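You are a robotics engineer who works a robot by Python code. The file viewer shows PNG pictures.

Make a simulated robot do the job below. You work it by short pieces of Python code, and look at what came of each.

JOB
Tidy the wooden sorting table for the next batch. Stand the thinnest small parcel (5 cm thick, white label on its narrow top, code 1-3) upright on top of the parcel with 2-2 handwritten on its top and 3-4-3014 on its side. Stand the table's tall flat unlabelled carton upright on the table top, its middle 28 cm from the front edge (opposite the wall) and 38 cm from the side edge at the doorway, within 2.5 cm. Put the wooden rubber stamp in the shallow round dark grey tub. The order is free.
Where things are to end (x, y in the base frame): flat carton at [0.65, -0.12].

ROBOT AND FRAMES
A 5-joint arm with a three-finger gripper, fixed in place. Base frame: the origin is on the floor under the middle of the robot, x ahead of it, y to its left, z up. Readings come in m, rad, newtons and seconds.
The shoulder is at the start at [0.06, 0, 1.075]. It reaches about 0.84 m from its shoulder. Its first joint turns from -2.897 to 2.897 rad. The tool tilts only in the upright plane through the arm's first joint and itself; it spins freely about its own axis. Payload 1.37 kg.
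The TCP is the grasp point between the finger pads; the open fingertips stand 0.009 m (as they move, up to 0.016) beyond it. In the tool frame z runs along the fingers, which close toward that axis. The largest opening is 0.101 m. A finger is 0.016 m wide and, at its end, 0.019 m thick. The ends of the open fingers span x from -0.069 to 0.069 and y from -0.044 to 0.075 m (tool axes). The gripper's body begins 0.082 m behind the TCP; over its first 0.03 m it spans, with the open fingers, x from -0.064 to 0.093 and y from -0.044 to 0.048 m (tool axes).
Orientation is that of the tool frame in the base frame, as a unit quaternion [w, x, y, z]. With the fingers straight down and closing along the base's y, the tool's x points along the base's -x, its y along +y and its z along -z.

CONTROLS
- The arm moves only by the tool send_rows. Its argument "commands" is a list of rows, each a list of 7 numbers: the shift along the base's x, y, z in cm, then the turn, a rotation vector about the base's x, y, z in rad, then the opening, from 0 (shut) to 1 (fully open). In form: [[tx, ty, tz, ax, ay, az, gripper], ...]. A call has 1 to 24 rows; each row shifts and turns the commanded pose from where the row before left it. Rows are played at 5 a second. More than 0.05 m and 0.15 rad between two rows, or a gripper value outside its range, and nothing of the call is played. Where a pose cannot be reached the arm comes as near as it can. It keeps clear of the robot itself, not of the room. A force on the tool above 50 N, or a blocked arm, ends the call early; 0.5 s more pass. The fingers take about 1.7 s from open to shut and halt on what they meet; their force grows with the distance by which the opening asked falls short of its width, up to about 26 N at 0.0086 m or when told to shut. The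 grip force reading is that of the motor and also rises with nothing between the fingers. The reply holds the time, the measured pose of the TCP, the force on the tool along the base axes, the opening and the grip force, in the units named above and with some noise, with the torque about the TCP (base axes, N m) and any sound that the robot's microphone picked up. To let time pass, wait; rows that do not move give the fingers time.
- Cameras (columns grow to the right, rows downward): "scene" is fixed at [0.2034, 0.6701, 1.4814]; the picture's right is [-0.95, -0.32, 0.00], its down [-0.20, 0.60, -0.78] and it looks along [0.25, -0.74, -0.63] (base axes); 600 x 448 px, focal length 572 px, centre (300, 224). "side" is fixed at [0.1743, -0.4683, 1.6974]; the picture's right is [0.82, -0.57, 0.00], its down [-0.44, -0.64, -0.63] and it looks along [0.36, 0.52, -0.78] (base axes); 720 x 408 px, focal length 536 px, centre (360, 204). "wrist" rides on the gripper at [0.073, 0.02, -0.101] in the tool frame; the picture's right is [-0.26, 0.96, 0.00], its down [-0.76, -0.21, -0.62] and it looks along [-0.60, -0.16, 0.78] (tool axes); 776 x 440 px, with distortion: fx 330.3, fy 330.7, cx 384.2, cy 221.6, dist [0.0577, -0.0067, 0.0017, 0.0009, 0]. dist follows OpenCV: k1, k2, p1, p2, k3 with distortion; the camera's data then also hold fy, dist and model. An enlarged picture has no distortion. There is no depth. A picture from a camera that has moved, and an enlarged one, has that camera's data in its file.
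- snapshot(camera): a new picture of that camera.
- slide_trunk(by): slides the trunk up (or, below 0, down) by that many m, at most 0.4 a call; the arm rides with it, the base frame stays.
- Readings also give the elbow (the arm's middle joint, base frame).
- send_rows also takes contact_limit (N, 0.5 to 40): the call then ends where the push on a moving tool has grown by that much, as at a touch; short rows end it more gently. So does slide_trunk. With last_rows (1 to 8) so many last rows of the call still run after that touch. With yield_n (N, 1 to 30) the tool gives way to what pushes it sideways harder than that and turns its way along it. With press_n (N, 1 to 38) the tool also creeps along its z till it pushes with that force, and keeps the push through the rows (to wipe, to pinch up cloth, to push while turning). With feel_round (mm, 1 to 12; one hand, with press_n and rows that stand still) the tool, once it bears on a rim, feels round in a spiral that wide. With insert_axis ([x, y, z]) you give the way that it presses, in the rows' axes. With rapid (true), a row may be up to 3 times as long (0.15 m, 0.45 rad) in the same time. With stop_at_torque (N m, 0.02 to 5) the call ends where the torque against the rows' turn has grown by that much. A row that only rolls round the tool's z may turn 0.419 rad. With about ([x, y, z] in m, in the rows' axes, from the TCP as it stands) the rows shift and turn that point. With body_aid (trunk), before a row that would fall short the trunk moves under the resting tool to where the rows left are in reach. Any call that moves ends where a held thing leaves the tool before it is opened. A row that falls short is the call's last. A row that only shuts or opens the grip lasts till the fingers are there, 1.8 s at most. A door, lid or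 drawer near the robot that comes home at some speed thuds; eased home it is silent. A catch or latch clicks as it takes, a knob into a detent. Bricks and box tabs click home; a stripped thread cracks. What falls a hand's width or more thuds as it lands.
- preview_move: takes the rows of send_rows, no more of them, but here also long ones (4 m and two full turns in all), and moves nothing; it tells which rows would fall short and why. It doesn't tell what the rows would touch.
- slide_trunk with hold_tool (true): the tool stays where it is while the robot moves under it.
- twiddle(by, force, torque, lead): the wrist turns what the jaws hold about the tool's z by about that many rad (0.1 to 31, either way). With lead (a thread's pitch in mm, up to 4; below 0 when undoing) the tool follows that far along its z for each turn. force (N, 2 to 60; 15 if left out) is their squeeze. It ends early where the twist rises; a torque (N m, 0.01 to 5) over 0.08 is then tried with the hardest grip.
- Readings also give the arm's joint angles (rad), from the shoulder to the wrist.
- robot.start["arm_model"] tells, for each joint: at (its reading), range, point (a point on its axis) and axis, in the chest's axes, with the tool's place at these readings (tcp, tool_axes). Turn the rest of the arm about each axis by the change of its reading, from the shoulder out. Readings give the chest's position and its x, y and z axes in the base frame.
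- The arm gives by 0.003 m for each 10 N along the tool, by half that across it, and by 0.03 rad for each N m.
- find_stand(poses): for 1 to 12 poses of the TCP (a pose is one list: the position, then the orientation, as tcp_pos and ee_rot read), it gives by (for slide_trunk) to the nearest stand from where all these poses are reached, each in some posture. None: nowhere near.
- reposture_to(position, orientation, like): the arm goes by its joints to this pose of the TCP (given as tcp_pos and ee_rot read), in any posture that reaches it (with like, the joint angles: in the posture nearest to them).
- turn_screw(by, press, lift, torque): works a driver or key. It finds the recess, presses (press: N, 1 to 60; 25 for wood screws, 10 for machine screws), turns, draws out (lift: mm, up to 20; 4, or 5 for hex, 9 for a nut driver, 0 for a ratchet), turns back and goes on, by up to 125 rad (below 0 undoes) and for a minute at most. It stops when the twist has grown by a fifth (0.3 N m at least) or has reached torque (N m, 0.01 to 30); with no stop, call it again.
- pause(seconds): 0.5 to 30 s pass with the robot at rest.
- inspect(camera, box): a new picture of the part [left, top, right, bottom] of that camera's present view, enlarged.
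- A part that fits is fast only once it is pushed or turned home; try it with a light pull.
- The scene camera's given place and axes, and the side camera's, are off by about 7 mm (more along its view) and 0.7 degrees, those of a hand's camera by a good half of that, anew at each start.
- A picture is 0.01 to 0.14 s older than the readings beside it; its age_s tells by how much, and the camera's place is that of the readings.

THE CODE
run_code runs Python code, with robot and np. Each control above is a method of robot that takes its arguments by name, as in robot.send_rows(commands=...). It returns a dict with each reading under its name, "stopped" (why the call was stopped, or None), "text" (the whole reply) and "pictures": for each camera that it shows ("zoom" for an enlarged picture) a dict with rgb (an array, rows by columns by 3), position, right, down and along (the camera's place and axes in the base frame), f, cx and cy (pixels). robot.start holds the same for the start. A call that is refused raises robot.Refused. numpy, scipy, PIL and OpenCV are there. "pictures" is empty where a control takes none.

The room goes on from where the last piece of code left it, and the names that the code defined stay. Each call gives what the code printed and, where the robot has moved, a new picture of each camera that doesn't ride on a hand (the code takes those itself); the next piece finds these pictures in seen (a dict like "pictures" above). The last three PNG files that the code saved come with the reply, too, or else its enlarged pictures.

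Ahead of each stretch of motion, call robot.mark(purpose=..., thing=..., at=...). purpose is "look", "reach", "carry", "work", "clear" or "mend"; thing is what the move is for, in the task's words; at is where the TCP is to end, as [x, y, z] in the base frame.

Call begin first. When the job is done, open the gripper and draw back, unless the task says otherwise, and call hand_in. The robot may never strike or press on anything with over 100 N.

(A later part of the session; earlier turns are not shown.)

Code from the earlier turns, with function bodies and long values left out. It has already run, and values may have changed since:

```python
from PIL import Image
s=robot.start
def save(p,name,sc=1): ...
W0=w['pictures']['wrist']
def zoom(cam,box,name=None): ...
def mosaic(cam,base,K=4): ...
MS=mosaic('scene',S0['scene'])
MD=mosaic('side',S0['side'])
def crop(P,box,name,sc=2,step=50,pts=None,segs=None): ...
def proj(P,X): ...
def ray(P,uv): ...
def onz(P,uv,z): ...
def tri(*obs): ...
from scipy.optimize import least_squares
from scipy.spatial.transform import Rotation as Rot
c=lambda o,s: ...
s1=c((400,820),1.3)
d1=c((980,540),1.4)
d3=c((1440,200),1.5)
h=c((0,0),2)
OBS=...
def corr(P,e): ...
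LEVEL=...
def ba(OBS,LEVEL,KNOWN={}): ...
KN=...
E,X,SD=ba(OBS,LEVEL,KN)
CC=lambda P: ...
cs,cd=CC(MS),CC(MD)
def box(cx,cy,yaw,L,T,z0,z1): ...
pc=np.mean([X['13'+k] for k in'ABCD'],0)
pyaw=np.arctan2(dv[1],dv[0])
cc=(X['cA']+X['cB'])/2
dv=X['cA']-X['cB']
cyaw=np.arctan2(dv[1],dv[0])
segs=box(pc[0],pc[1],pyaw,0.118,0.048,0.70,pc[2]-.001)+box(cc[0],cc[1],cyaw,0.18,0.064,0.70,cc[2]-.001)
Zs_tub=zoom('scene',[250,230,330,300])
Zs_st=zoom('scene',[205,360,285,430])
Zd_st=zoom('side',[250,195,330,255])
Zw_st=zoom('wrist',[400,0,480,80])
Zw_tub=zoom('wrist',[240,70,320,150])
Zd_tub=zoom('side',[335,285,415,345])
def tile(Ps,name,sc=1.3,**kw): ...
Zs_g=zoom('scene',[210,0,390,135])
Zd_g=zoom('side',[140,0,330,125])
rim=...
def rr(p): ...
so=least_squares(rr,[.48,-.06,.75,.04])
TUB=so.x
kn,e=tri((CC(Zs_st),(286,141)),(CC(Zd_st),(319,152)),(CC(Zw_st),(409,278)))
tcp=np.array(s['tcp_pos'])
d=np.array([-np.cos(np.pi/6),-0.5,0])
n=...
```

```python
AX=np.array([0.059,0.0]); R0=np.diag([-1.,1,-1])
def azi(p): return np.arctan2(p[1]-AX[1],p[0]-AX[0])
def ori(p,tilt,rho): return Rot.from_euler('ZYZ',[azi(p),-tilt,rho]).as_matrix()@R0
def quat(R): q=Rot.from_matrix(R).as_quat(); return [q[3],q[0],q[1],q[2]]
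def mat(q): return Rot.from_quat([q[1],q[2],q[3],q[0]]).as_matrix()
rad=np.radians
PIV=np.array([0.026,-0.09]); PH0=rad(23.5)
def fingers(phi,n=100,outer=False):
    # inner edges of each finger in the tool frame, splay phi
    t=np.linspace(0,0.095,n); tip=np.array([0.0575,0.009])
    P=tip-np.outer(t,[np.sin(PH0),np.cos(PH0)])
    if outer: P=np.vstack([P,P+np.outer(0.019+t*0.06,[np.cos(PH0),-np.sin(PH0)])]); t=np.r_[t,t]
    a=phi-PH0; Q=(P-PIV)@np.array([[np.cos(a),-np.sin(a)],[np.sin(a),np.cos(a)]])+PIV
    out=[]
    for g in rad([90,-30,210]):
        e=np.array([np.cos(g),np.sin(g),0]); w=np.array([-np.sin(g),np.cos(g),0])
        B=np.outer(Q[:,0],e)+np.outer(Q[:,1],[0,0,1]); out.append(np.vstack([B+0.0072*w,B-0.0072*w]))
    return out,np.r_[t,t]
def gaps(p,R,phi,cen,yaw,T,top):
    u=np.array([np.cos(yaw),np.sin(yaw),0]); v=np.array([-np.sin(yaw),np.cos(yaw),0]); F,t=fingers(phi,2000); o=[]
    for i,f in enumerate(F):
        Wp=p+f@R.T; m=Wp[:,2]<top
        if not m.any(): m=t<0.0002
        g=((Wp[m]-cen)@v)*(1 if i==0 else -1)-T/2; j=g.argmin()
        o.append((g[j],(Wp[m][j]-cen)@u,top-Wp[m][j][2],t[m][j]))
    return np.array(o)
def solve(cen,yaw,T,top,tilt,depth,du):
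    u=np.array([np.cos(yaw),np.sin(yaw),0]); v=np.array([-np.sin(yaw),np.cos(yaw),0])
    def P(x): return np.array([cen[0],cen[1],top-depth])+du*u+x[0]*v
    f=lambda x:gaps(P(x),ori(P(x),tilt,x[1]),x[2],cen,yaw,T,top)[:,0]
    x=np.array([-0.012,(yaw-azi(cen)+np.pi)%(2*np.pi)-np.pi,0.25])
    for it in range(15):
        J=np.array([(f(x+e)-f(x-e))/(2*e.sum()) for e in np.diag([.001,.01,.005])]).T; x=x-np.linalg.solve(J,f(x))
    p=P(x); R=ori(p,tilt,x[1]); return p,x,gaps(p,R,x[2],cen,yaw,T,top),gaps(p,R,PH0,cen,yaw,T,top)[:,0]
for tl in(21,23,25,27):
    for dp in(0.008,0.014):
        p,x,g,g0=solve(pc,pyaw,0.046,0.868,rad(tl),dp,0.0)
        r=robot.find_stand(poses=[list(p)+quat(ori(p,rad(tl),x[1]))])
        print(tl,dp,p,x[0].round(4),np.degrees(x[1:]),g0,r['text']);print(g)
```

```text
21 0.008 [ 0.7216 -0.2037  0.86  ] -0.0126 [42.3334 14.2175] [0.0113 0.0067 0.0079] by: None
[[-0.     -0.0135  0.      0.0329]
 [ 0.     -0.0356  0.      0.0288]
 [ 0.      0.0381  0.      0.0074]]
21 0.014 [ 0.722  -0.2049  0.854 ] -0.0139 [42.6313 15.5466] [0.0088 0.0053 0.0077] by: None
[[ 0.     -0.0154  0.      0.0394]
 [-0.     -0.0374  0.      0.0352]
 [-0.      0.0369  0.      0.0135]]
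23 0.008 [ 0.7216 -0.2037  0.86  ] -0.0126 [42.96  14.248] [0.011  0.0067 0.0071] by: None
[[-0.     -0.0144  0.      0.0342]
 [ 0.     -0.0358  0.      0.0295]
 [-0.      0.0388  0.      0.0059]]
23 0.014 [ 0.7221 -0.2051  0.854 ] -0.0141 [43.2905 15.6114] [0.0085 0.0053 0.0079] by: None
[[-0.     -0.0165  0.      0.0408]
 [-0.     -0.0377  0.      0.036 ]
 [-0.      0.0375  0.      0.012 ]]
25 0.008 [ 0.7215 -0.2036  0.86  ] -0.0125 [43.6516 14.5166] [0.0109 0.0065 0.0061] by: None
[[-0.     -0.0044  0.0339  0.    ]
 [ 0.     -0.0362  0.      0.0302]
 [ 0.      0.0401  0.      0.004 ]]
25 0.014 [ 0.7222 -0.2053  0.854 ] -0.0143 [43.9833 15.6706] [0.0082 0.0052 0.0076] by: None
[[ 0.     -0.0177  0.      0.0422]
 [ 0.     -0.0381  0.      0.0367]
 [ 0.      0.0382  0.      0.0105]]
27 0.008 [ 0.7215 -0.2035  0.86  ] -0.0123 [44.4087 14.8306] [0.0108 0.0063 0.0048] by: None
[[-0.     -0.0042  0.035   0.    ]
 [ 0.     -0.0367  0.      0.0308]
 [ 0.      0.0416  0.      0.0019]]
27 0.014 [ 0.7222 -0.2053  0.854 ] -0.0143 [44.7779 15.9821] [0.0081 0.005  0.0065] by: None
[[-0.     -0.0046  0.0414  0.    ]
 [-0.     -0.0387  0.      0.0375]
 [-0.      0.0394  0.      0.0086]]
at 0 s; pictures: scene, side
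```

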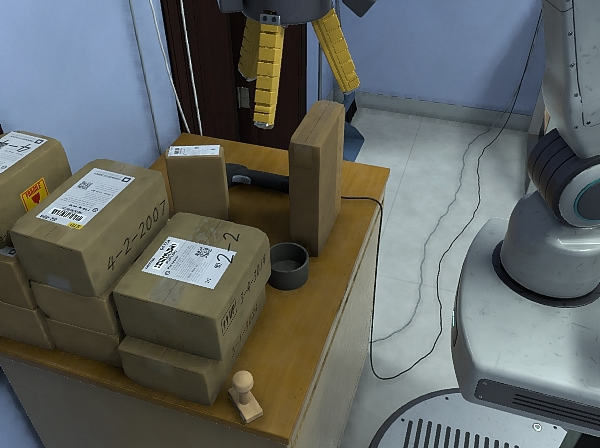

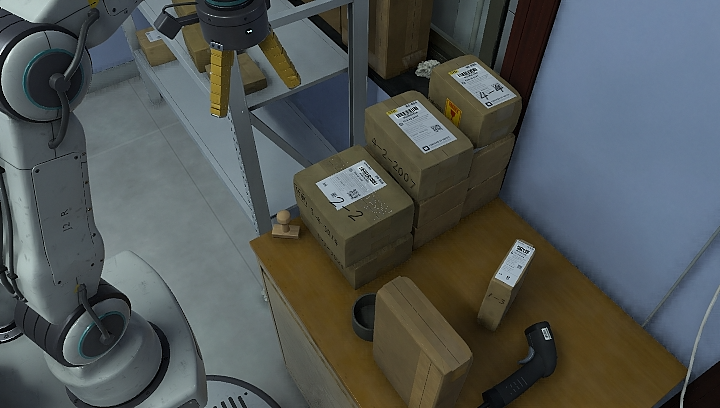

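```python
CMD={'p':np.array(s['tcp_pos']),'R':R0.copy(),'g':1.0}
def prev(p,R):
    row=list((np.array(p)-CMD['p'])*100)+list(Rot.from_matrix(R@CMD['R'].T).as_rotvec())+[1]
    return robot.preview_move(commands=[row])['text']
def wrist(p,R):
    w=p-0.2349*R[:,2]; return np.hypot(w[0]-AX[0],w[1]),w[2],np.linalg.norm(w-[AX[0],0,1.074])
p=np.array([0.7216,-0.2037,0.858])
for tl in(22,24,26,28,30,33,36,40):
    R=ori(p,rad(tl),rad(44))
    print(tl,np.array(wrist(p,R)),prev(p,R),robot.find_stand(poses=[list(p)+quat(R)])['text'])
p=np.array([0.637,-0.12,0.96])
for tl in(0,3,6,9):
    R=ori(p,rad(tl),rad(-70))
    print(tl,np.array(wrist(p,R)),prev(p,R),robot.find_stand(poses=[list(p)+quat(R)])['text'])
```

```text
22 [0.6052 1.0758 0.6052] would fall short: row 1 (row 1: the arm can't take that pose from this posture; short by 0.487 m and 0.524 rad; another posture of the arm reaches the last pose; with body_aid the robot looks for a place from which the rows are in reach) by: None
24 [0.5977 1.0726 0.5977] would fall short: row 1 (row 1: the arm can't take that pose from this posture; short by 0.498 m and 0.576 rad; another posture of the arm reaches the last pose; with body_aid the robot looks for a place from which the rows are in reach) by: None
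26 [0.5902 1.0691 0.5903] would fall short: row 1 (row 1: the arm can't take that pose from this posture; short by 0.498 m and 0.593 rad; another posture of the arm reaches the last pose; with body_aid the robot looks for a place from which the rows are in reach) by: None
28 [0.5829 1.0654 0.583 ] would fall short: row 1 (row 1: the arm can't take that pose from this posture; short by 0.51 m and 0.611 rad; another posture of the arm reaches the last pose; with body_aid the robot looks for a place from which the rows are in reach) by: None
30 [0.5758 1.0614 0.5759] would fall short: row 1 (row 1: the arm can't take that pose from this posture; short by 0.522 m and 0.646 rad; another posture of the arm reaches the last pose; with body_aid the robot looks for a place from which the rows are in reach) by: None
33 [0.5653 1.055  0.5656] would fall short: row 1 (row 1: the arm can't take that pose from this posture; short by 0.522 m and 0.681 rad; another posture of the arm reaches the last pose; with body_aid the robot looks for a place from which the rows are in reach) by: 0.0
36 [0.5551 1.048  0.5557] would fall short: row 1 (row 1: the arm can't take that pose from this posture; short by 0.534 m and 0.733 rad; another posture of the arm reaches the last pose; with body_aid the robot looks for a place from which the rows are in reach) by: 0.0
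40 [0.5422 1.0379 0.5434] would fall short: row 1 (row 1: the arm can't take that pose from this posture; short by 0.534 m and 0.803 rad; another posture of the arm reaches the last pose; with body_aid the robot looks for a place from which the rows are in reach) by: 0.0
0 [0.5903 1.1949 0.6026] every row is in reach by: None
3 [0.578  1.1946 0.5905] every row is in reach by: None
6 [0.5658 1.1936 0.5783] every row is in reach by: 0.1
9 [0.5536 1.192  0.566 ] every row is in reach by: 0.1
at 0 s; pictures: scene, side
```

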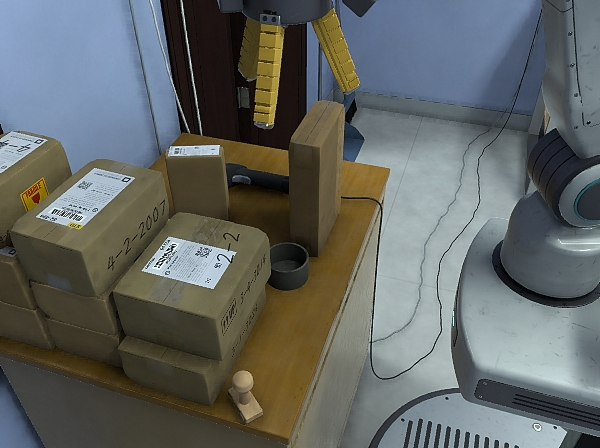

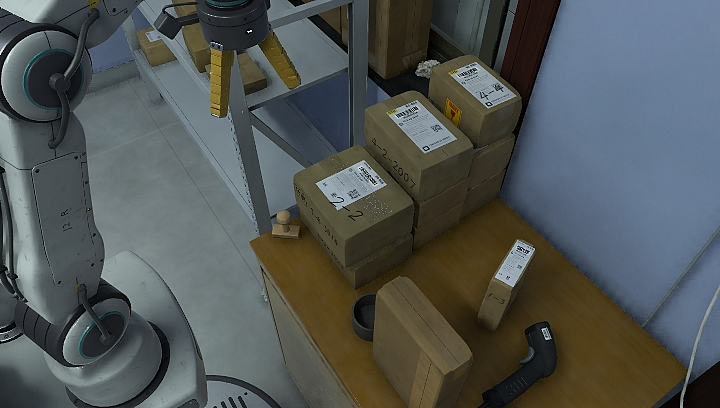

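```python
from scipy.interpolate import PchipInterpolator
# state q = x,y,z,tilt,rho,grip
Q=np.array([0.398,0.1396,1.2008,0,-azi([0.398,0.1396]),1.0])
def path(wps,v=0.04,w=0.12,ramp=3,start=None,n=None):
    W=np.array([Q if start is None else start]+[np.array(a,float) for a in wps])
    d=np.diff(W,axis=0); L=np.maximum(np.maximum(np.linalg.norm(d[:,:3],axis=1)/v,np.linalg.norm(d[:,3:5],axis=1)/w),1e-3)
    S=np.r_[0,np.cumsum(L)]; f=PchipInterpolator(S,W); ss=np.linspace(0,S[-1],400); D=f(ss)
    Rs=Rot.from_matrix([ori(a[:3],a[3],a[4]) for a in D])
    dl=np.maximum(np.linalg.norm(np.diff(D[:,:3],axis=0),axis=1)/v,(Rs[1:]*Rs[:-1].inv()).magnitude()/w)+1e-9
    A=np.r_[0,np.cumsum(dl)]; N=n or max(2,int(np.ceil(A[-1])))
    while True:
        k=np.arange(N); sp=np.minimum(1,np.minimum((k+1)/(ramp+1),(N-k)/(ramp+1)))
        if sp.sum()>=A[-1] or n: break
        N+=1
    return f(np.interp(np.cumsum(sp)/sp.sum()*A[-1],A,ss))
def rows(P,start=None):
    a=Q if start is None else start; out=[]
    for b in P:
        dr=Rot.from_matrix(ori(b[:3],b[3],b[4])@ori(a[:3],a[3],a[4]).T).as_rotvec()
        out.append([float(x) for x in list((b[:3]-a[:3])*100)+list(dr)+[min(1,max(0,b[5]))]]); a=b
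    return out
def meas(r):
    p=np.array(r['tcp_pos']); M=Rot.from_euler('z',-azi(p)).as_matrix()@mat(r['ee_rot'])@R0.T
    tl=np.arctan2(-M[0,2],M[2,2]); M=Rot.from_euler('y',tl).as_matrix()@M
    return np.r_[p,tl,np.arctan2(M[1,0],M[0,0])]
def go(P,**kw):
    global Q,last
    for i in range(0,len(P),24):
        last=robot.send_rows(commands=rows(P[i:i+24]),**kw)
        if last['stopped']:
            Q=np.r_[meas(last),P[i:i+24][-1][5]]; break
        Q=np.array(P[i:i+24][-1])
    print(last['text']); print('stopped',last['stopped'],'| cmd',Q,'| err',meas(last)-Q[:5]); return last
p=np.array([0.7216,-0.2037,0.858])
for tl in(22,23,24,25,26):
    R=ori(p,rad(tl),rad(44))
    P=path([[0.66,-0.17,1.03,rad(tl),rad(40),1],list(p+[0,0,0.05])+[rad(tl),rad(44),1],list(p)+[rad(tl),rad(44),1]])
    print(tl,len(P),robot.preview_move(commands=rows(P))['text'])
```

```text
22 20 would fall short: row 17 (row 17: the arm is stretched; short by 0.01 m and 0.0 rad; another posture of the arm reaches the last pose; with body_aid the robot looks for a place from which the rows are in reach)
23 20 every row is in reach
24 20 every row is in reach
25 20 every row is in reach
26 20 every row is in reach
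at 0 s; pictures: scene, side
```

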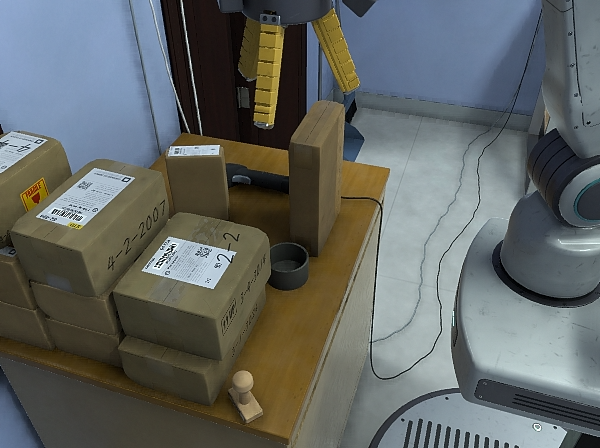

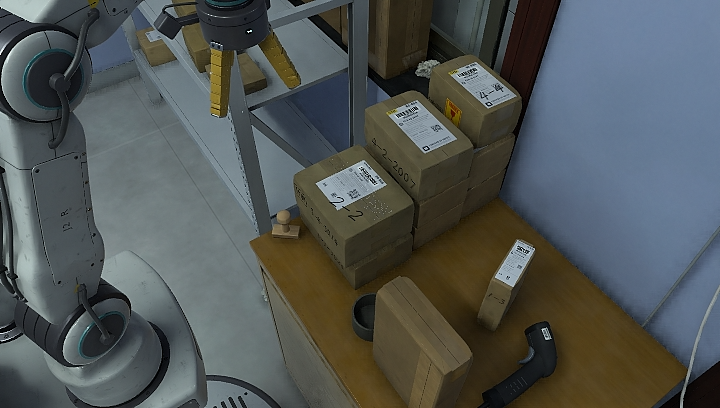

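```python
T1=rad(24)
pg,x,g,g0=solve(pc,pyaw,0.046,0.868,T1,0.013,-0.002); print(pg,x,g,g0)
RH1=x[1]
pre=pg+[-0.004,0.001,0.06]
P=path([[0.675,-0.165,1.02,rad(22),rad(38),1],list(pre)+[T1,RH1,1]])
print(len(P),robot.preview_move(commands=rows(P))['text'])
robot.mark(purpose='reach',thing='thinnest small parcel (1-3)',at=[float(a) for a in pg])
go(P)
W1=robot.snapshot(camera='wrist')['pictures']['wrist']; W1['cam']='w'; r1=last
crop(CC(W1),[0,0,776,440],'a.png',2,pts=[X['13'+k] for k in'ABCD'])
Z1=zoom('scene',[120,60,290,220]);Z1['cam']='s'
Z2=zoom('side',[440,170,600,310]);Z2['cam']='d'
def tile(Ps,name,sc=1.3,**kw):
    ims=[]
    for P in Ps:
        H,W=P['rgb'].shape[:2]; crop(P,[0,0,W,H],'/tmp/t.bmp',sc,**kw); ims.append(np.array(Image.open('/tmp/t.bmp')))
    H=max(i.shape[0] for i in ims)
    Image.fromarray(np.hstack([np.pad(i,((0,H-i.shape[0]),(0,0),(0,0))) for i in ims])).save(name)
def fsegs(r,phi):
    F,t=fingers(phi,2); p=np.array(r['tcp_pos']); R=mat(r['ee_rot']); S=[]
    for f in F:
        w=p+f@R.T; S+=[(w[0],w[1]),(w[2],w[3]),(w[0],w[2])]
    return S
tile([CC(Z1),CC(Z2)],'b.png',1.4,segs=fsegs(last,PH0))
```

```text
[ 0.7202 -0.2057  0.855 ] [-0.0139  0.7623  0.2686] [[ 0.     -0.0187  0.      0.0404]
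 [ 0.     -0.0396  0.      0.0352]
 [-0.      0.036   0.      0.0103]] [0.0087 0.0055 0.0078]
18 every row is in reach
clock: 4.1
tcp_pos: [0.7164, -0.2063, 0.9166]
ee_rot: [0.179, -0.221, 0.953, -0.105]
wrist_force: [0.4, 0.5, -0.4]
moment: [0.01, 0.04, 0.0]
width: 0.0985
grip_force: 0.1
joint angles: [0.304, 1.211, 0.0, 0.6, 0.0, 0.911, -0.757]
elbow: [0.3731, -0.1009, 1.1583]
joints allow a turn about the tool's z of: [3.665, -2.094]
trunk travel left (down, up): [-0.474, 0.116]
chest position: [0.0001, -0.0, 1.0748]
chest axes: [[1.0, 0.0, -0.0005], [0.0, 1.0, -0.0001], [0.0005, 0.0001, 1.0]]
stopped None | cmd [ 0.7162 -0.2047  0.915   0.4189  0.7623  1.    ] | err [ 0.0002 -0.0016  0.0016 -0.0008 -0.0026]
None (448, 600, 3) {'position': array([0.2034, 0.6701, 1.4814]), 'right': array([-0.9469, -0.3215,  0.    ]), 'down': array([-0.2025,  0.5966, -0.7766]), 'along': array([ 0.2496, -0.7354, -0.63  ]), 'f': 1602.2, 'cx': 566.0, 'cy': 459.2, 'age_s': 0.032}
None (408, 720, 3) {'position': array([ 0.1743, -0.4683,  1.6974]), 'right': array([ 0.8247, -0.5656,  0.    ]), 'down': array([-0.4387, -0.6397, -0.6311]), 'along': array([ 0.357 ,  0.5205, -0.7757]), 'f': 1563.0, 'cx': -106.3, 'cy': 99.1, 'age_s': 0.017}
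at 4 s; pictures: scene, side, a.png, b.png
```

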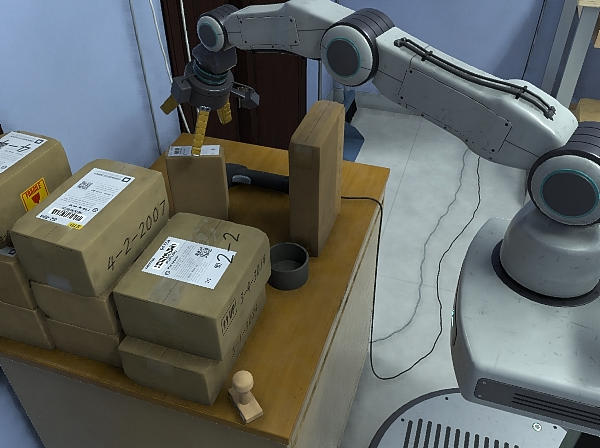

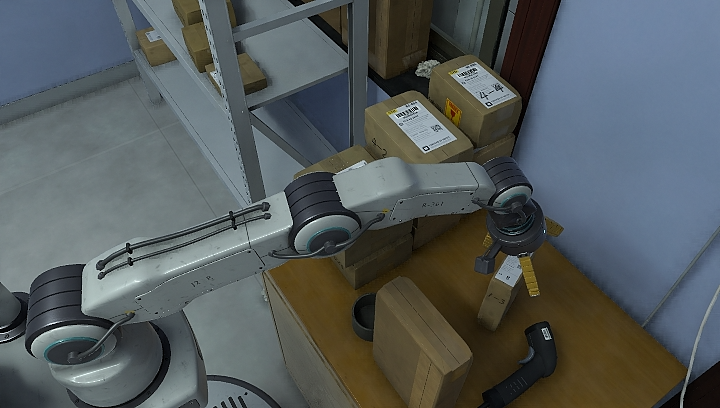

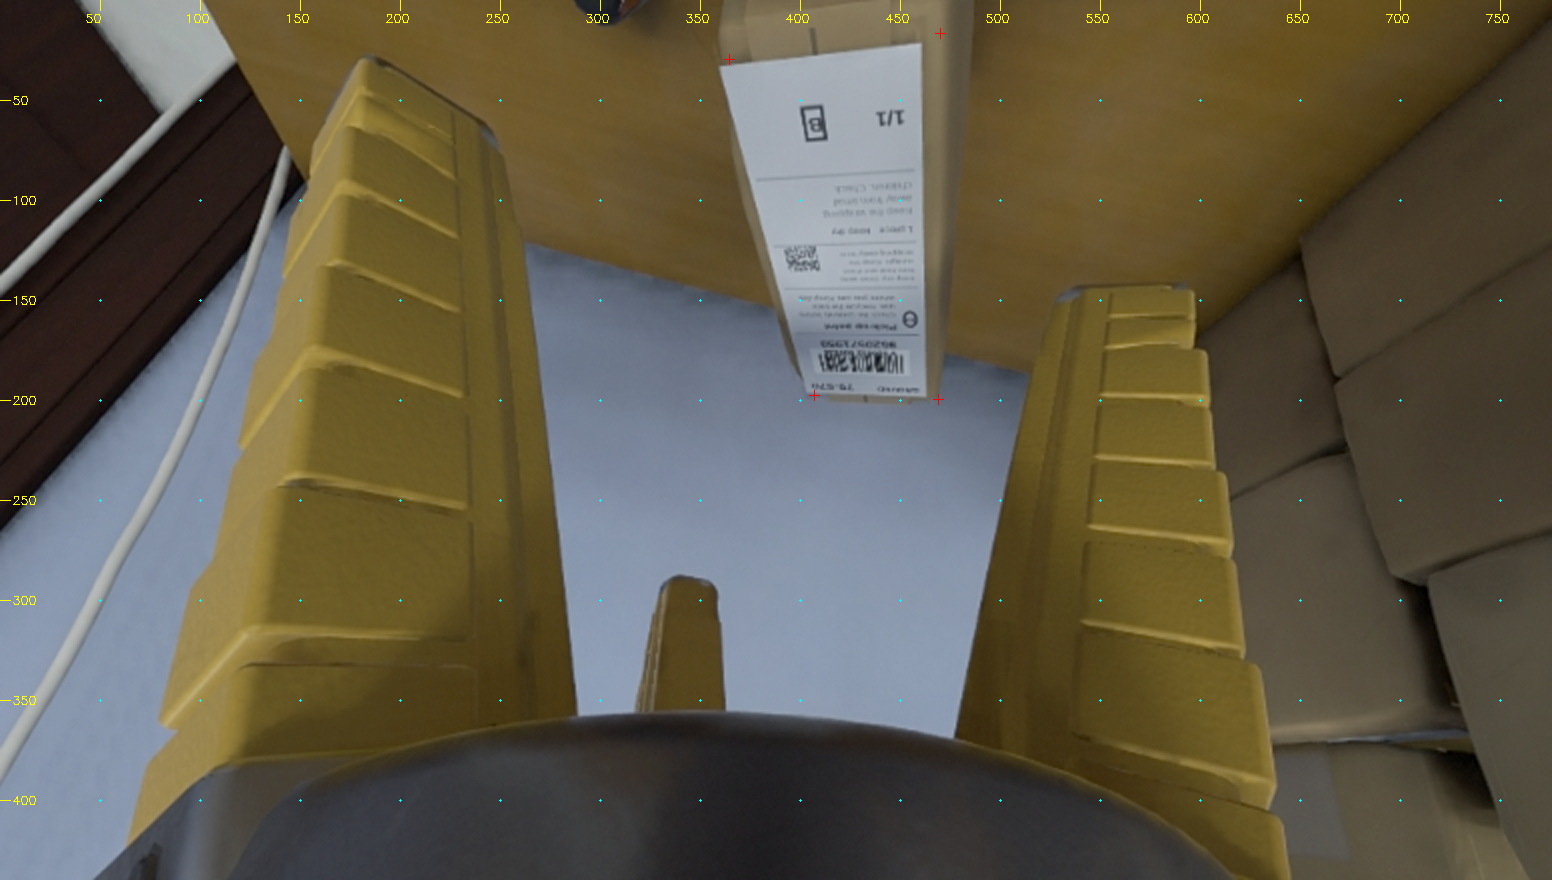

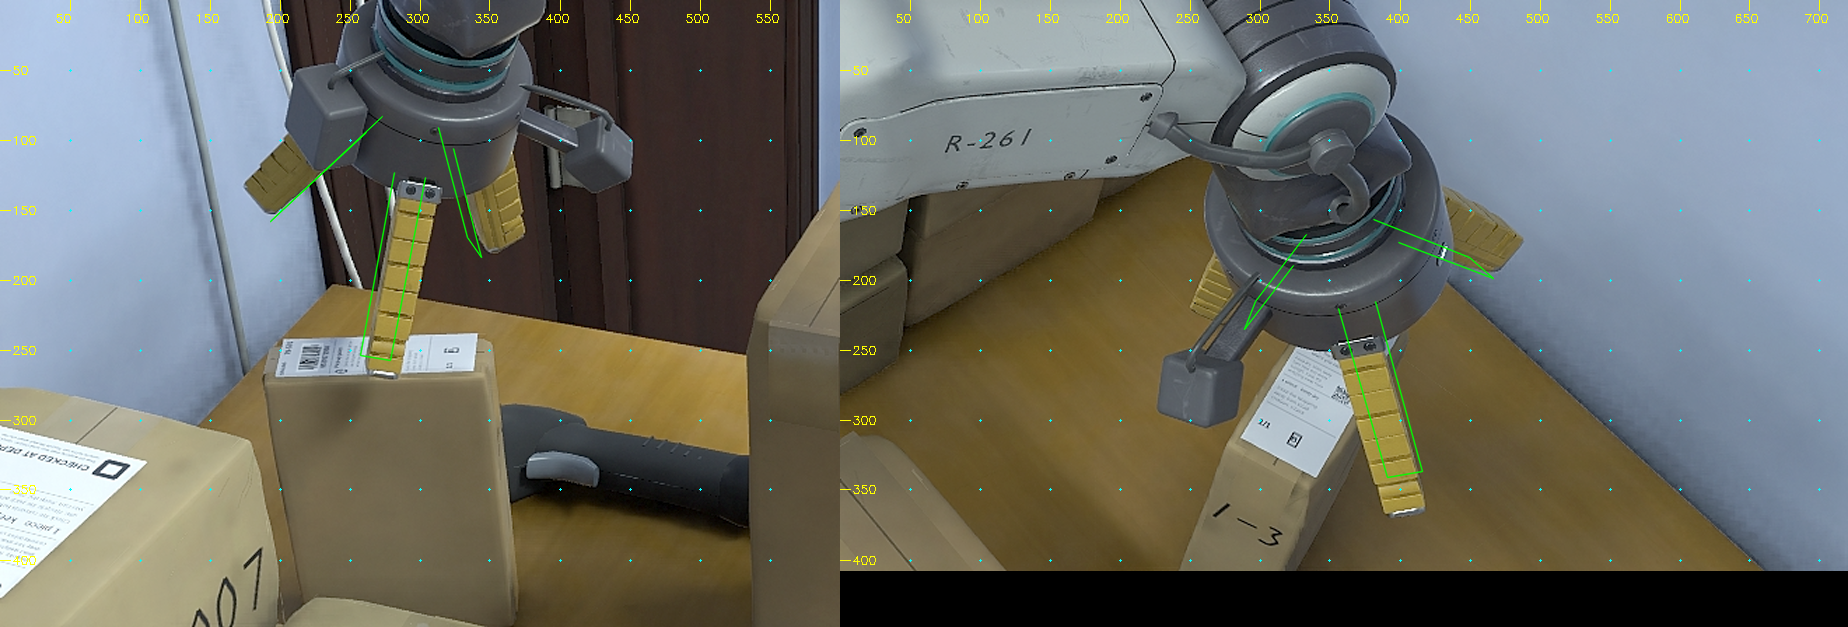

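```python
def zoom(cam,box,name=None):
    p=robot.inspect(camera=cam,box=box)['pictures']['zoom']; p['cam']={'scene':'s','side':'d','wrist':'w'}[cam]
    if name: save(p,name)
    return p
Z3=zoom('scene',[155,88,255,163]); Z4=zoom('side',[470,235,590,303])
tile([Z3,Z4],'a.png',1.5)
Z5=zoom('wrist',[130,10,290,110]); Z6=zoom('wrist',[490,125,630,205])
tile([Z5,Z6],'b.png',1.25)
Z7=zoom('wrist',[300,270,390,350]); tile([CC(Z7),CC(Z6)],'c.png',1.25,segs=fsegs(last,PH0))
```

```text
at 4 s; pictures: a.png, b.png, c.png
```

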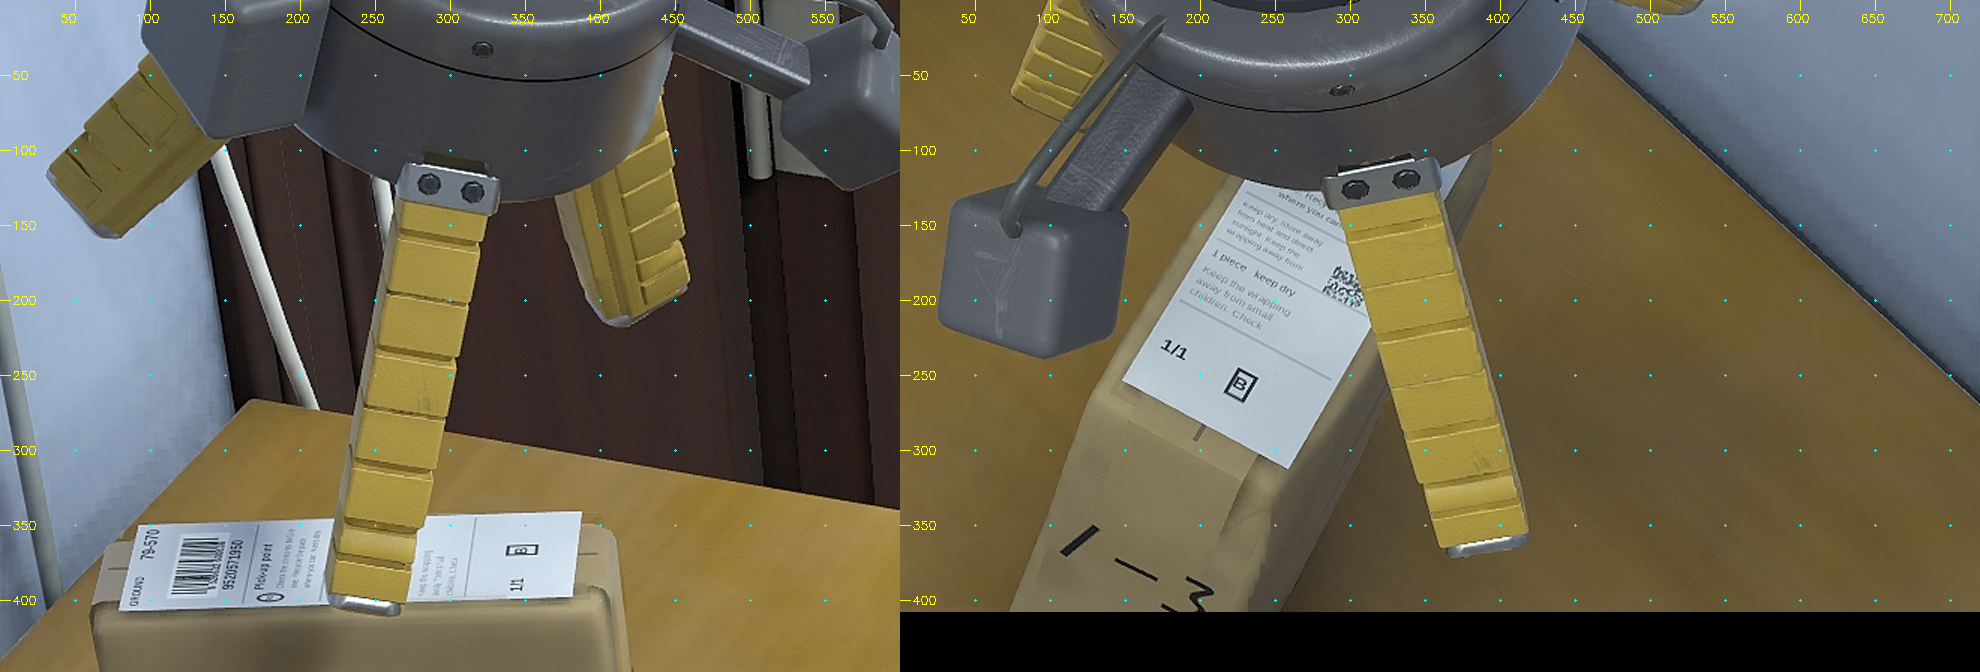

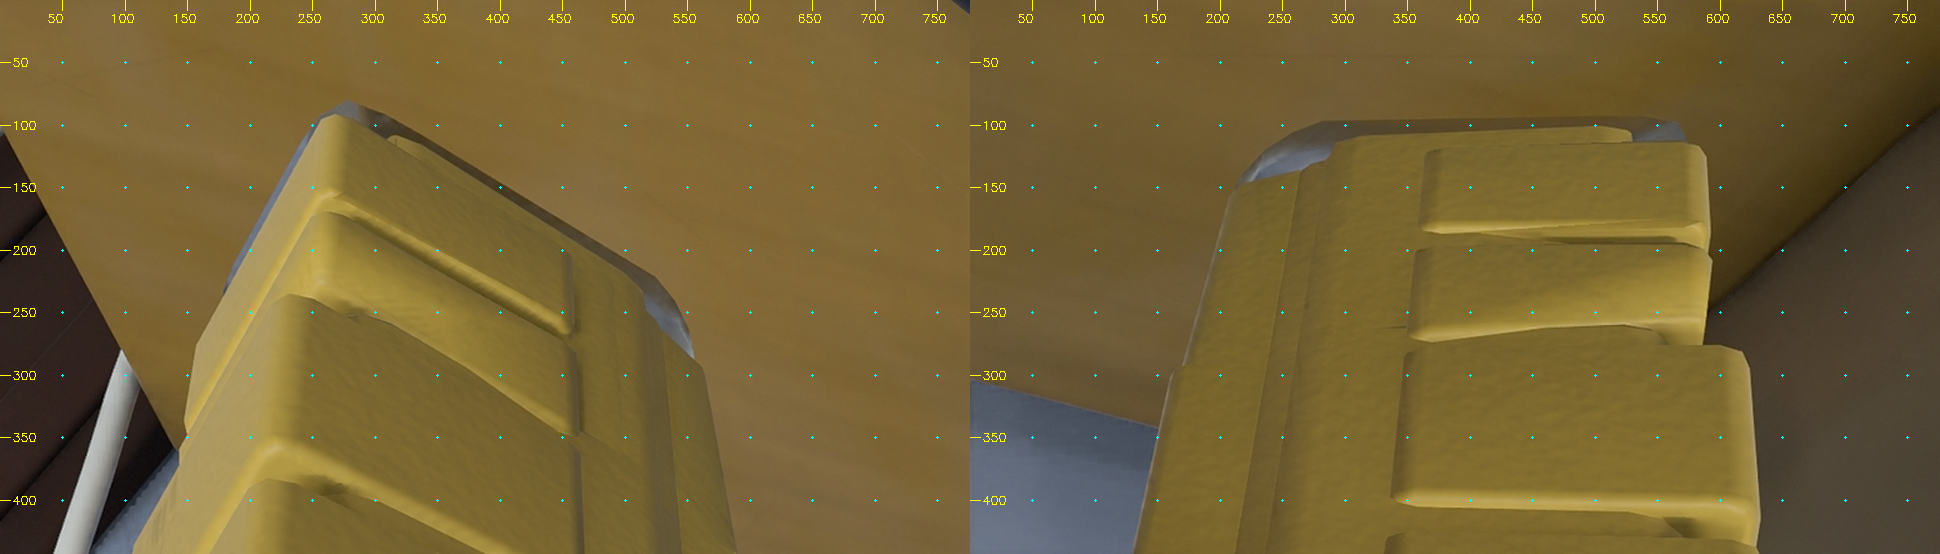

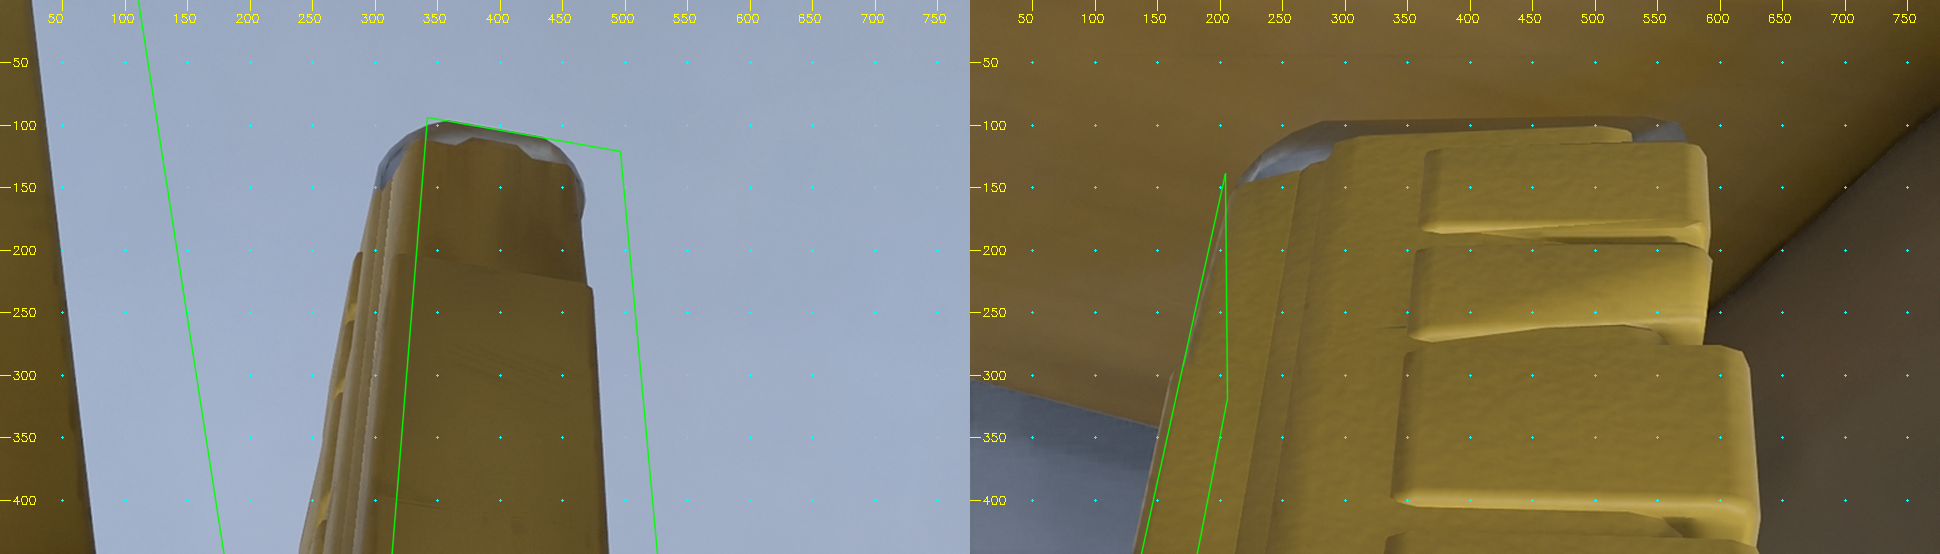

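```python
for k,uv in zip('ABCD',[(927,397),(806,393),(720,67),(921,43)]): OBS['13'+k].append((W1,h(*uv)))
k13=c((0,0),1.3);k15=c((0,0),1.5);k125=c((0,0),1.25)
# (picture, reading, finger, kind, side, uv)
HOBS=[(Zs_g,s,0,0,1,k13(238,79)),(Zs_g,s,0,0,-1,k13(277,83)),(Zs_g,s,0,1,1,k13(190,519)),(Zs_g,s,0,1,-1,k13(256,530)),
(Zd_g,s,1,0,1,k13(375,191)),(Zd_g,s,1,0,-1,k13(399,200)),(Zd_g,s,1,1,1,k13(365,479)),(Zd_g,s,1,1,-1,k13(405,490)),
(Z3,r1,0,0,1,k15(429,184)),(Z3,r1,0,0,-1,k15(472,191)),(Z3,r1,0,1,1,k15(333,589)),(Z3,r1,0,1,-1,k15(406,602)),(Z3,r1,1,1,-1,k15(688,281)),(Z3,r1,1,1,1,k15(681,292)),
(Z4,r1,1,0,1,k15(455,189)),(Z4,r1,1,0,-1,k15(507,179)),(Z4,r1,1,1,1,k15(540,545)),(Z4,r1,1,1,-1,k15(626,532)),(Z4,r1,0,1,-1,k15(112,96)),
(Z5,r1,1,1,1,k125(333,116)),(Z6,r1,0,1,-1,k125(733,146))]
GA=rad([90,-30,210])
def ba2(KNOWN={}):
    names=list(OBS); X0=np.array([X[k] if k in X else tri(*OBS[k])[0] for k in names])
    def res(p):
        E=dict(zip('sdw',p[:18].reshape(3,6))); Hh=p[18:24].reshape(2,3); Y=dict(zip(names,p[24:].reshape(-1,3))); r=[]
        for k in 'sdw': r+=list(E[k]/((0.55 if k=='w' else 1)*np.array([.004,.004,.007,.007,.007,.007])))
        def add(P,Pt,uv,m=1,ex=0):
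            P2=corr(P,E[P['cam']]); dist=np.linalg.norm(Pt-P2['position'])
            sg=np.hypot((0.0015 if P['cam']=='w' else 0.0006)*m,(0.0004 if P['cam']=='w' else ex)/dist)
            r.extend((proj(P2,Pt)-uv)/P['f']/sg)
        for k in names:
            for P,uv in OBS[k]: add(P,Y[k],uv,2 if k[0] in 'tk' else 1)
        for P,rd,fi,kind,sd,uv in HOBS:
            g=GA[fi]; a,b,z=Hh[kind]; t=np.array([a*np.cos(g)-sd*b*np.sin(g),a*np.sin(g)+sd*b*np.cos(g),z])
            add(P,np.array(rd['tcp_pos'])+mat(rd['ee_rot'])@t,uv,1,0.0005)
        for g in LEVEL:
            z=np.array([Y[k][2] for k in g]); r+=list((z-z.mean())/0.0007)
        for k,(Yk,sg) in KNOWN.items(): r+=list((Y[k]-Yk)/sg)
        return np.array(r)
    sol=least_squares(res,np.r_[np.zeros(18),0.048,0.004,-0.09,0.075,0.008,0,X0.ravel()])
    print('cost',sol.cost,len(sol.fun)-len(sol.x),'hand',sol.x[18:24])
    C=np.linalg.inv(sol.jac.T@sol.jac); sd=np.sqrt(np.diag(C))[24:].reshape(-1,3)
    return dict(zip('sdw',sol.x[:18].reshape(3,6))),dict(zip(names,sol.x[24:].reshape(-1,3))),dict(zip(names,sd))
E,X,SD=ba2(); print(E)
for k in X: print(k,X[k],SD[k])
pc=np.mean([X['13'+k] for k in'ABCD'],0); dv=X['13A']+X['13B']-X['13C']-X['13D']; pyaw=np.arctan2(dv[1],dv[0]); print(pc,np.degrees(pyaw))
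crop(CC(W1),[0,0,776,440],'a.png',2,pts=[X['13'+k] for k in'ABCD'],segs=fsegs(r1,PH0)+box(pc[0],pc[1],pyaw,0.115,0.046,pc[2]-0.03,pc[2]-.001))
# inner profile of finger 0 from the wrist view
R=mat(r1['ee_rot']);p=np.array(r1['tcp_pos'])
for uv in[(1056,303),(1036,356),(1005,500),(975,650),(957,738)]:
    o,d=ray(CC(W1),h(*uv)); o=R.T@(o-p); d=R.T@d; print(o+d*(-0.006-o[0])/d[0],o+d*(0.006-o[0])/d[0])
```

```text
cost 115.17200308601393 109 hand [ 0.0436  0.0044 -0.0907  0.0766  0.0069 -0.0023]
{'s': array([-0.0008,  0.0051,  0.0057,  0.0003, -0.002 ,  0.0096]), 'd': array([ 0.0025, -0.0006, -0.001 , -0.0013,  0.0064, -0.006 ]), 'w': array([ 0.0027,  0.002 , -0.0011,  0.0021,  0.0018, -0.0087])}
22A [0.6276 0.1616 0.8877] [0.0009 0.0007 0.002 ]
22B [0.6269 0.0791 0.8878] [0.0008 0.0006 0.002 ]
22C [0.5094 0.0807 0.8878] [0.0007 0.0006 0.002 ]
22D [0.5101 0.1631 0.8878] [0.0007 0.0007 0.0021]
42A [0.696  0.1836 0.9672] [0.0008 0.0007 0.0019]
42B [0.7736 0.1794 0.9674] [0.0009 0.0008 0.0019]
42C [0.7659 0.0447 0.9678] [0.0009 0.0006 0.0018]
42D [0.6885 0.0489 0.9677] [0.0008 0.0006 0.0019]
44A [0.8394 0.0476 1.0081] [0.001  0.0007 0.0018]
44B [0.9133 0.0428 1.0079] [0.0011 0.0008 0.0018]
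44C [0.8472 0.176  1.0079] [0.0013 0.001  0.0019]
FA [0.8263 0.1462 0.9718] [0.001  0.0008 0.0019]
FB [0.823  0.0969 0.9721] [0.001  0.0007 0.0019]
13A [ 0.7609 -0.1578  0.8686] [0.001  0.0005 0.0018]
13B [ 0.7741 -0.1913  0.8687] [0.0011 0.0005 0.0018]
13C [ 0.6812 -0.2269  0.869 ] [0.0009 0.0005 0.0018]
13D [ 0.6683 -0.194   0.8688] [0.0009 0.0004 0.0018]
cA [ 0.4715 -0.1396  0.9629] [0.0007 0.0007 0.0019]
cB [ 0.4716 -0.3019  0.9623] [0.0008 0.0008 0.0019]
tFL [0.3713 0.2444 0.6995] [0.0013 0.0014 0.0026]
tFR [ 0.3722 -0.5018  0.6998] [0.0015 0.0034 0.0026]
tBR [ 0.9357 -0.5043  0.6999] [0.0023 0.0014 0.0026]
knob [0.4523 0.215  0.7626] [0.0012 0.0011 0.0027]
[ 0.7211 -0.1925  0.8688] 21.157752848586114
[-0.006   0.0647  0.0252] [0.006  0.0582 0.0052]
[-0.006   0.0555  0.0077] [ 0.006   0.0505 -0.0096]
[-0.006   0.04   -0.0285] [ 0.006   0.0374 -0.0402]
[-0.006   0.0295 -0.0532] [ 0.006   0.0286 -0.0611]
[-0.006   0.0249 -0.064 ] [ 0.006   0.0246 -0.0701]
at 4 s; pictures: a.png
```

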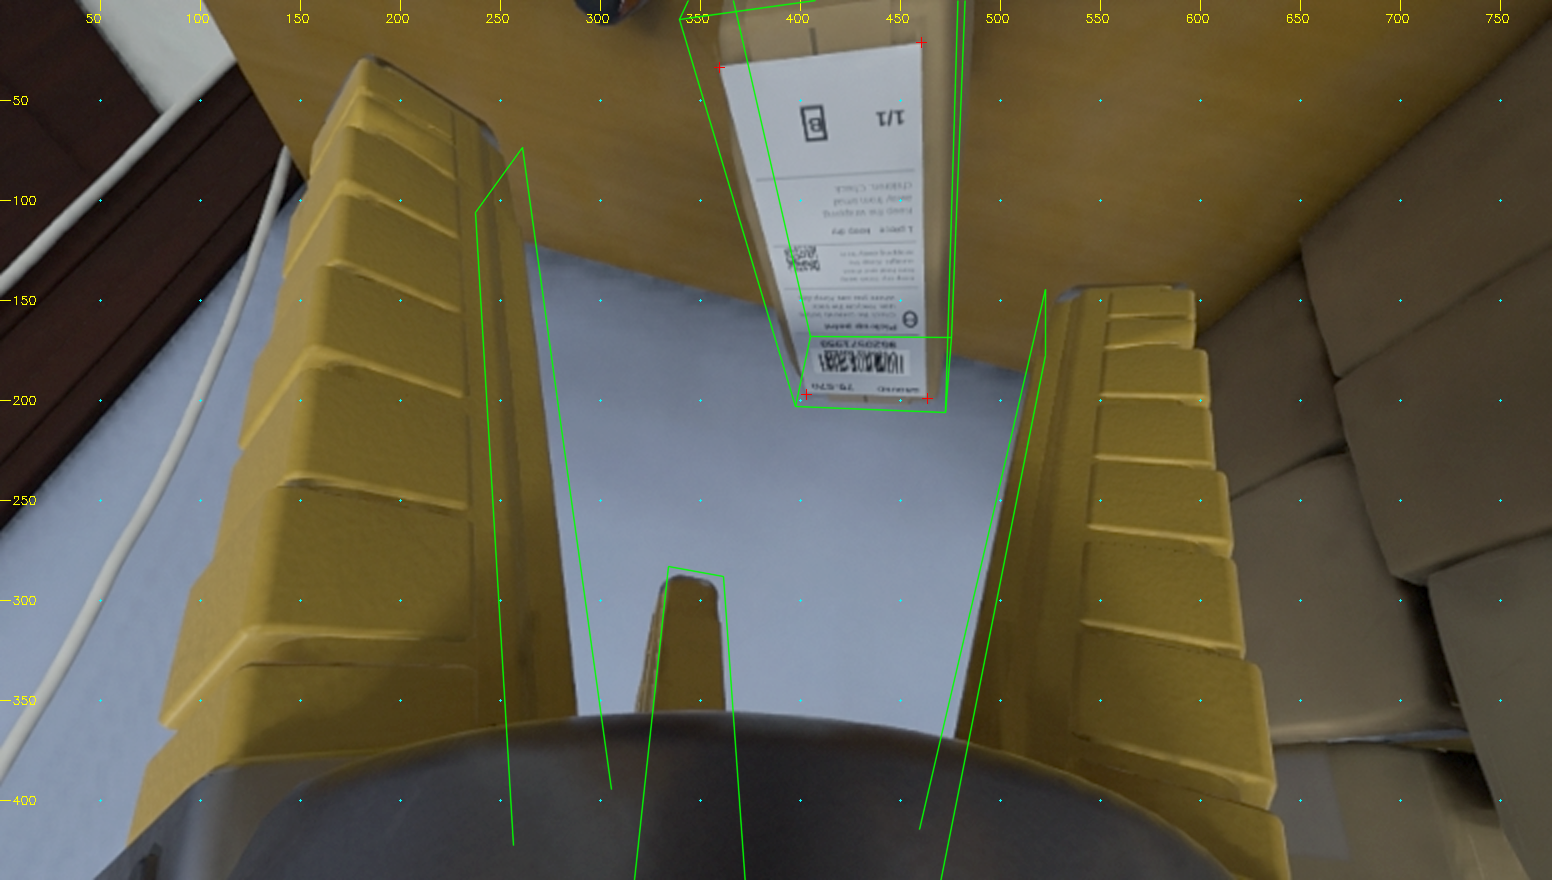

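```python
HOBS=[o for o in HOBS if not(o[0] is Z3 and o[2]==1)]
E,X,SD=ba2(); print(E)
pc=np.mean([X['13'+k] for k in'ABCD'],0); dv=X['13A']+X['13B']-X['13C']-X['13D']; pyaw=np.arctan2(dv[1],dv[0]); print(pc,np.degrees(pyaw))
assert np.linalg.norm(pc-[0.721,-0.1925,0.8688])<0.003
Q[:3]+=[0.0003,-0.0016,0.0014]; Q[4]+=0.002
pg,x,g,g0=solve(pc,pyaw,0.046,pc[2]-0.001,rad(24.5),0.014,-0.002); print(pg,x,g,g0)
T1=rad(24.5); RH1=x[1]
P=path([list(pg+[0,0,0.03])+[T1,RH1,1],list(pg)+[T1,RH1,1]],v=0.012,ramp=2)
t=robot.preview_move(commands=rows(P))['text']; print(len(P),t); assert 'every row' in t
go(P)
if not last['stopped'] and np.linalg.norm(last['wrist_force'])<3:
    go([np.r_[Q[:5],0.0]]*2)
W2=robot.snapshot(camera='wrist')['pictures']['wrist']; W2['cam']='w'; r2=last
bx=box(pc[0],pc[1],pyaw,0.115,0.046,0.70,pc[2]-.001)
crop(CC(W2),[0,0,776,440],'a.png',2,pts=[X['13'+k] for k in'ABCD'])
tile([CC(zoom('scene',[130,100,280,230])),CC(zoom('side',[440,200,600,340]))],'b.png',1.4,segs=bx)
```

```text
cost 13.025559447593542 105 hand [ 0.0448  0.0044 -0.0922  0.0773  0.0078 -0.0038]
{'s': array([-0.0027,  0.0024,  0.003 , -0.0038,  0.0004,  0.0124]), 'd': array([ 0.0023,  0.001 , -0.0027,  0.0008,  0.0058, -0.004 ]), 'w': array([ 0.0027,  0.002 , -0.0029,  0.0025,  0.0031, -0.0058])}
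[ 0.7204 -0.1922  0.8682] 21.157269906983608
[ 0.7237 -0.2062  0.8532] [-0.0142  0.7646  0.2733] [[ 0.     -0.0194  0.      0.0419]
 [ 0.     -0.04    0.      0.0365]
 [ 0.      0.036   0.      0.0109]] [0.0083 0.0052 0.0078]
8 every row is in reach
clock: 6.7
tcp_pos: [0.7231, -0.2044, 0.8537]
ee_rot: [0.182, -0.226, 0.951, -0.108]
wrist_force: [-0.7, 0.2, 1.0]
moment: [-0.02, 0.04, 0.05]
width: 0.0985
grip_force: 0.1
joint angles: [0.3, 1.333, 0.0, 0.571, 0.0, 0.81, -0.764]
elbow: [0.3808, -0.1018, 1.1173]
joints allow a turn about the tool's z of: [3.665, -2.094]
trunk travel left (down, up): [-0.474, 0.116]
chest position: [0.0001, -0.0, 1.0748]
chest axes: [[1.0, 0.0, -0.0006], [0.0, 1.0, -0.0002], [0.0006, 0.0002, 1.0]]
stopped None | cmd [ 0.7237 -0.2062  0.8532  0.4276  0.7646  1.    ] | err [-0.0006  0.0018  0.0005 -0.0012  0.0009]
clock: 8.3
tcp_pos: [0.7224, -0.2013, 0.8555]
ee_rot: [0.182, -0.223, 0.952, -0.105]
wrist_force: [-1.0, 0.0, 3.4]
mean force: [-0.4, 0.17, 1.56]
moment: [0.19, 0.03, 0.03]
width: 0.0659
grip_force: 26.5
joint angles: [0.297, 1.325, 0.0, 0.581, 0.0, 0.81, -0.757]
elbow: [0.3825, -0.0985, 1.1229]
joints allow a turn about the tool's z of: [3.665, -2.094]
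trunk travel left (down, up): [-0.474, 0.116]
chest position: [-0.0003, -0.0, 1.0748]
chest axes: [[1.0, -0.0001, -0.0002], [0.0001, 1.0, -0.0002], [0.0002, 0.0002, 1.0]]
stopped None | cmd [ 0.7237 -0.2062  0.8532  0.4276  0.7646  0.    ] | err [-0.0013  0.0049  0.0023 -0.0043 -0.0099]
at 8 s; pictures: scene, side, a.png, b.png
```

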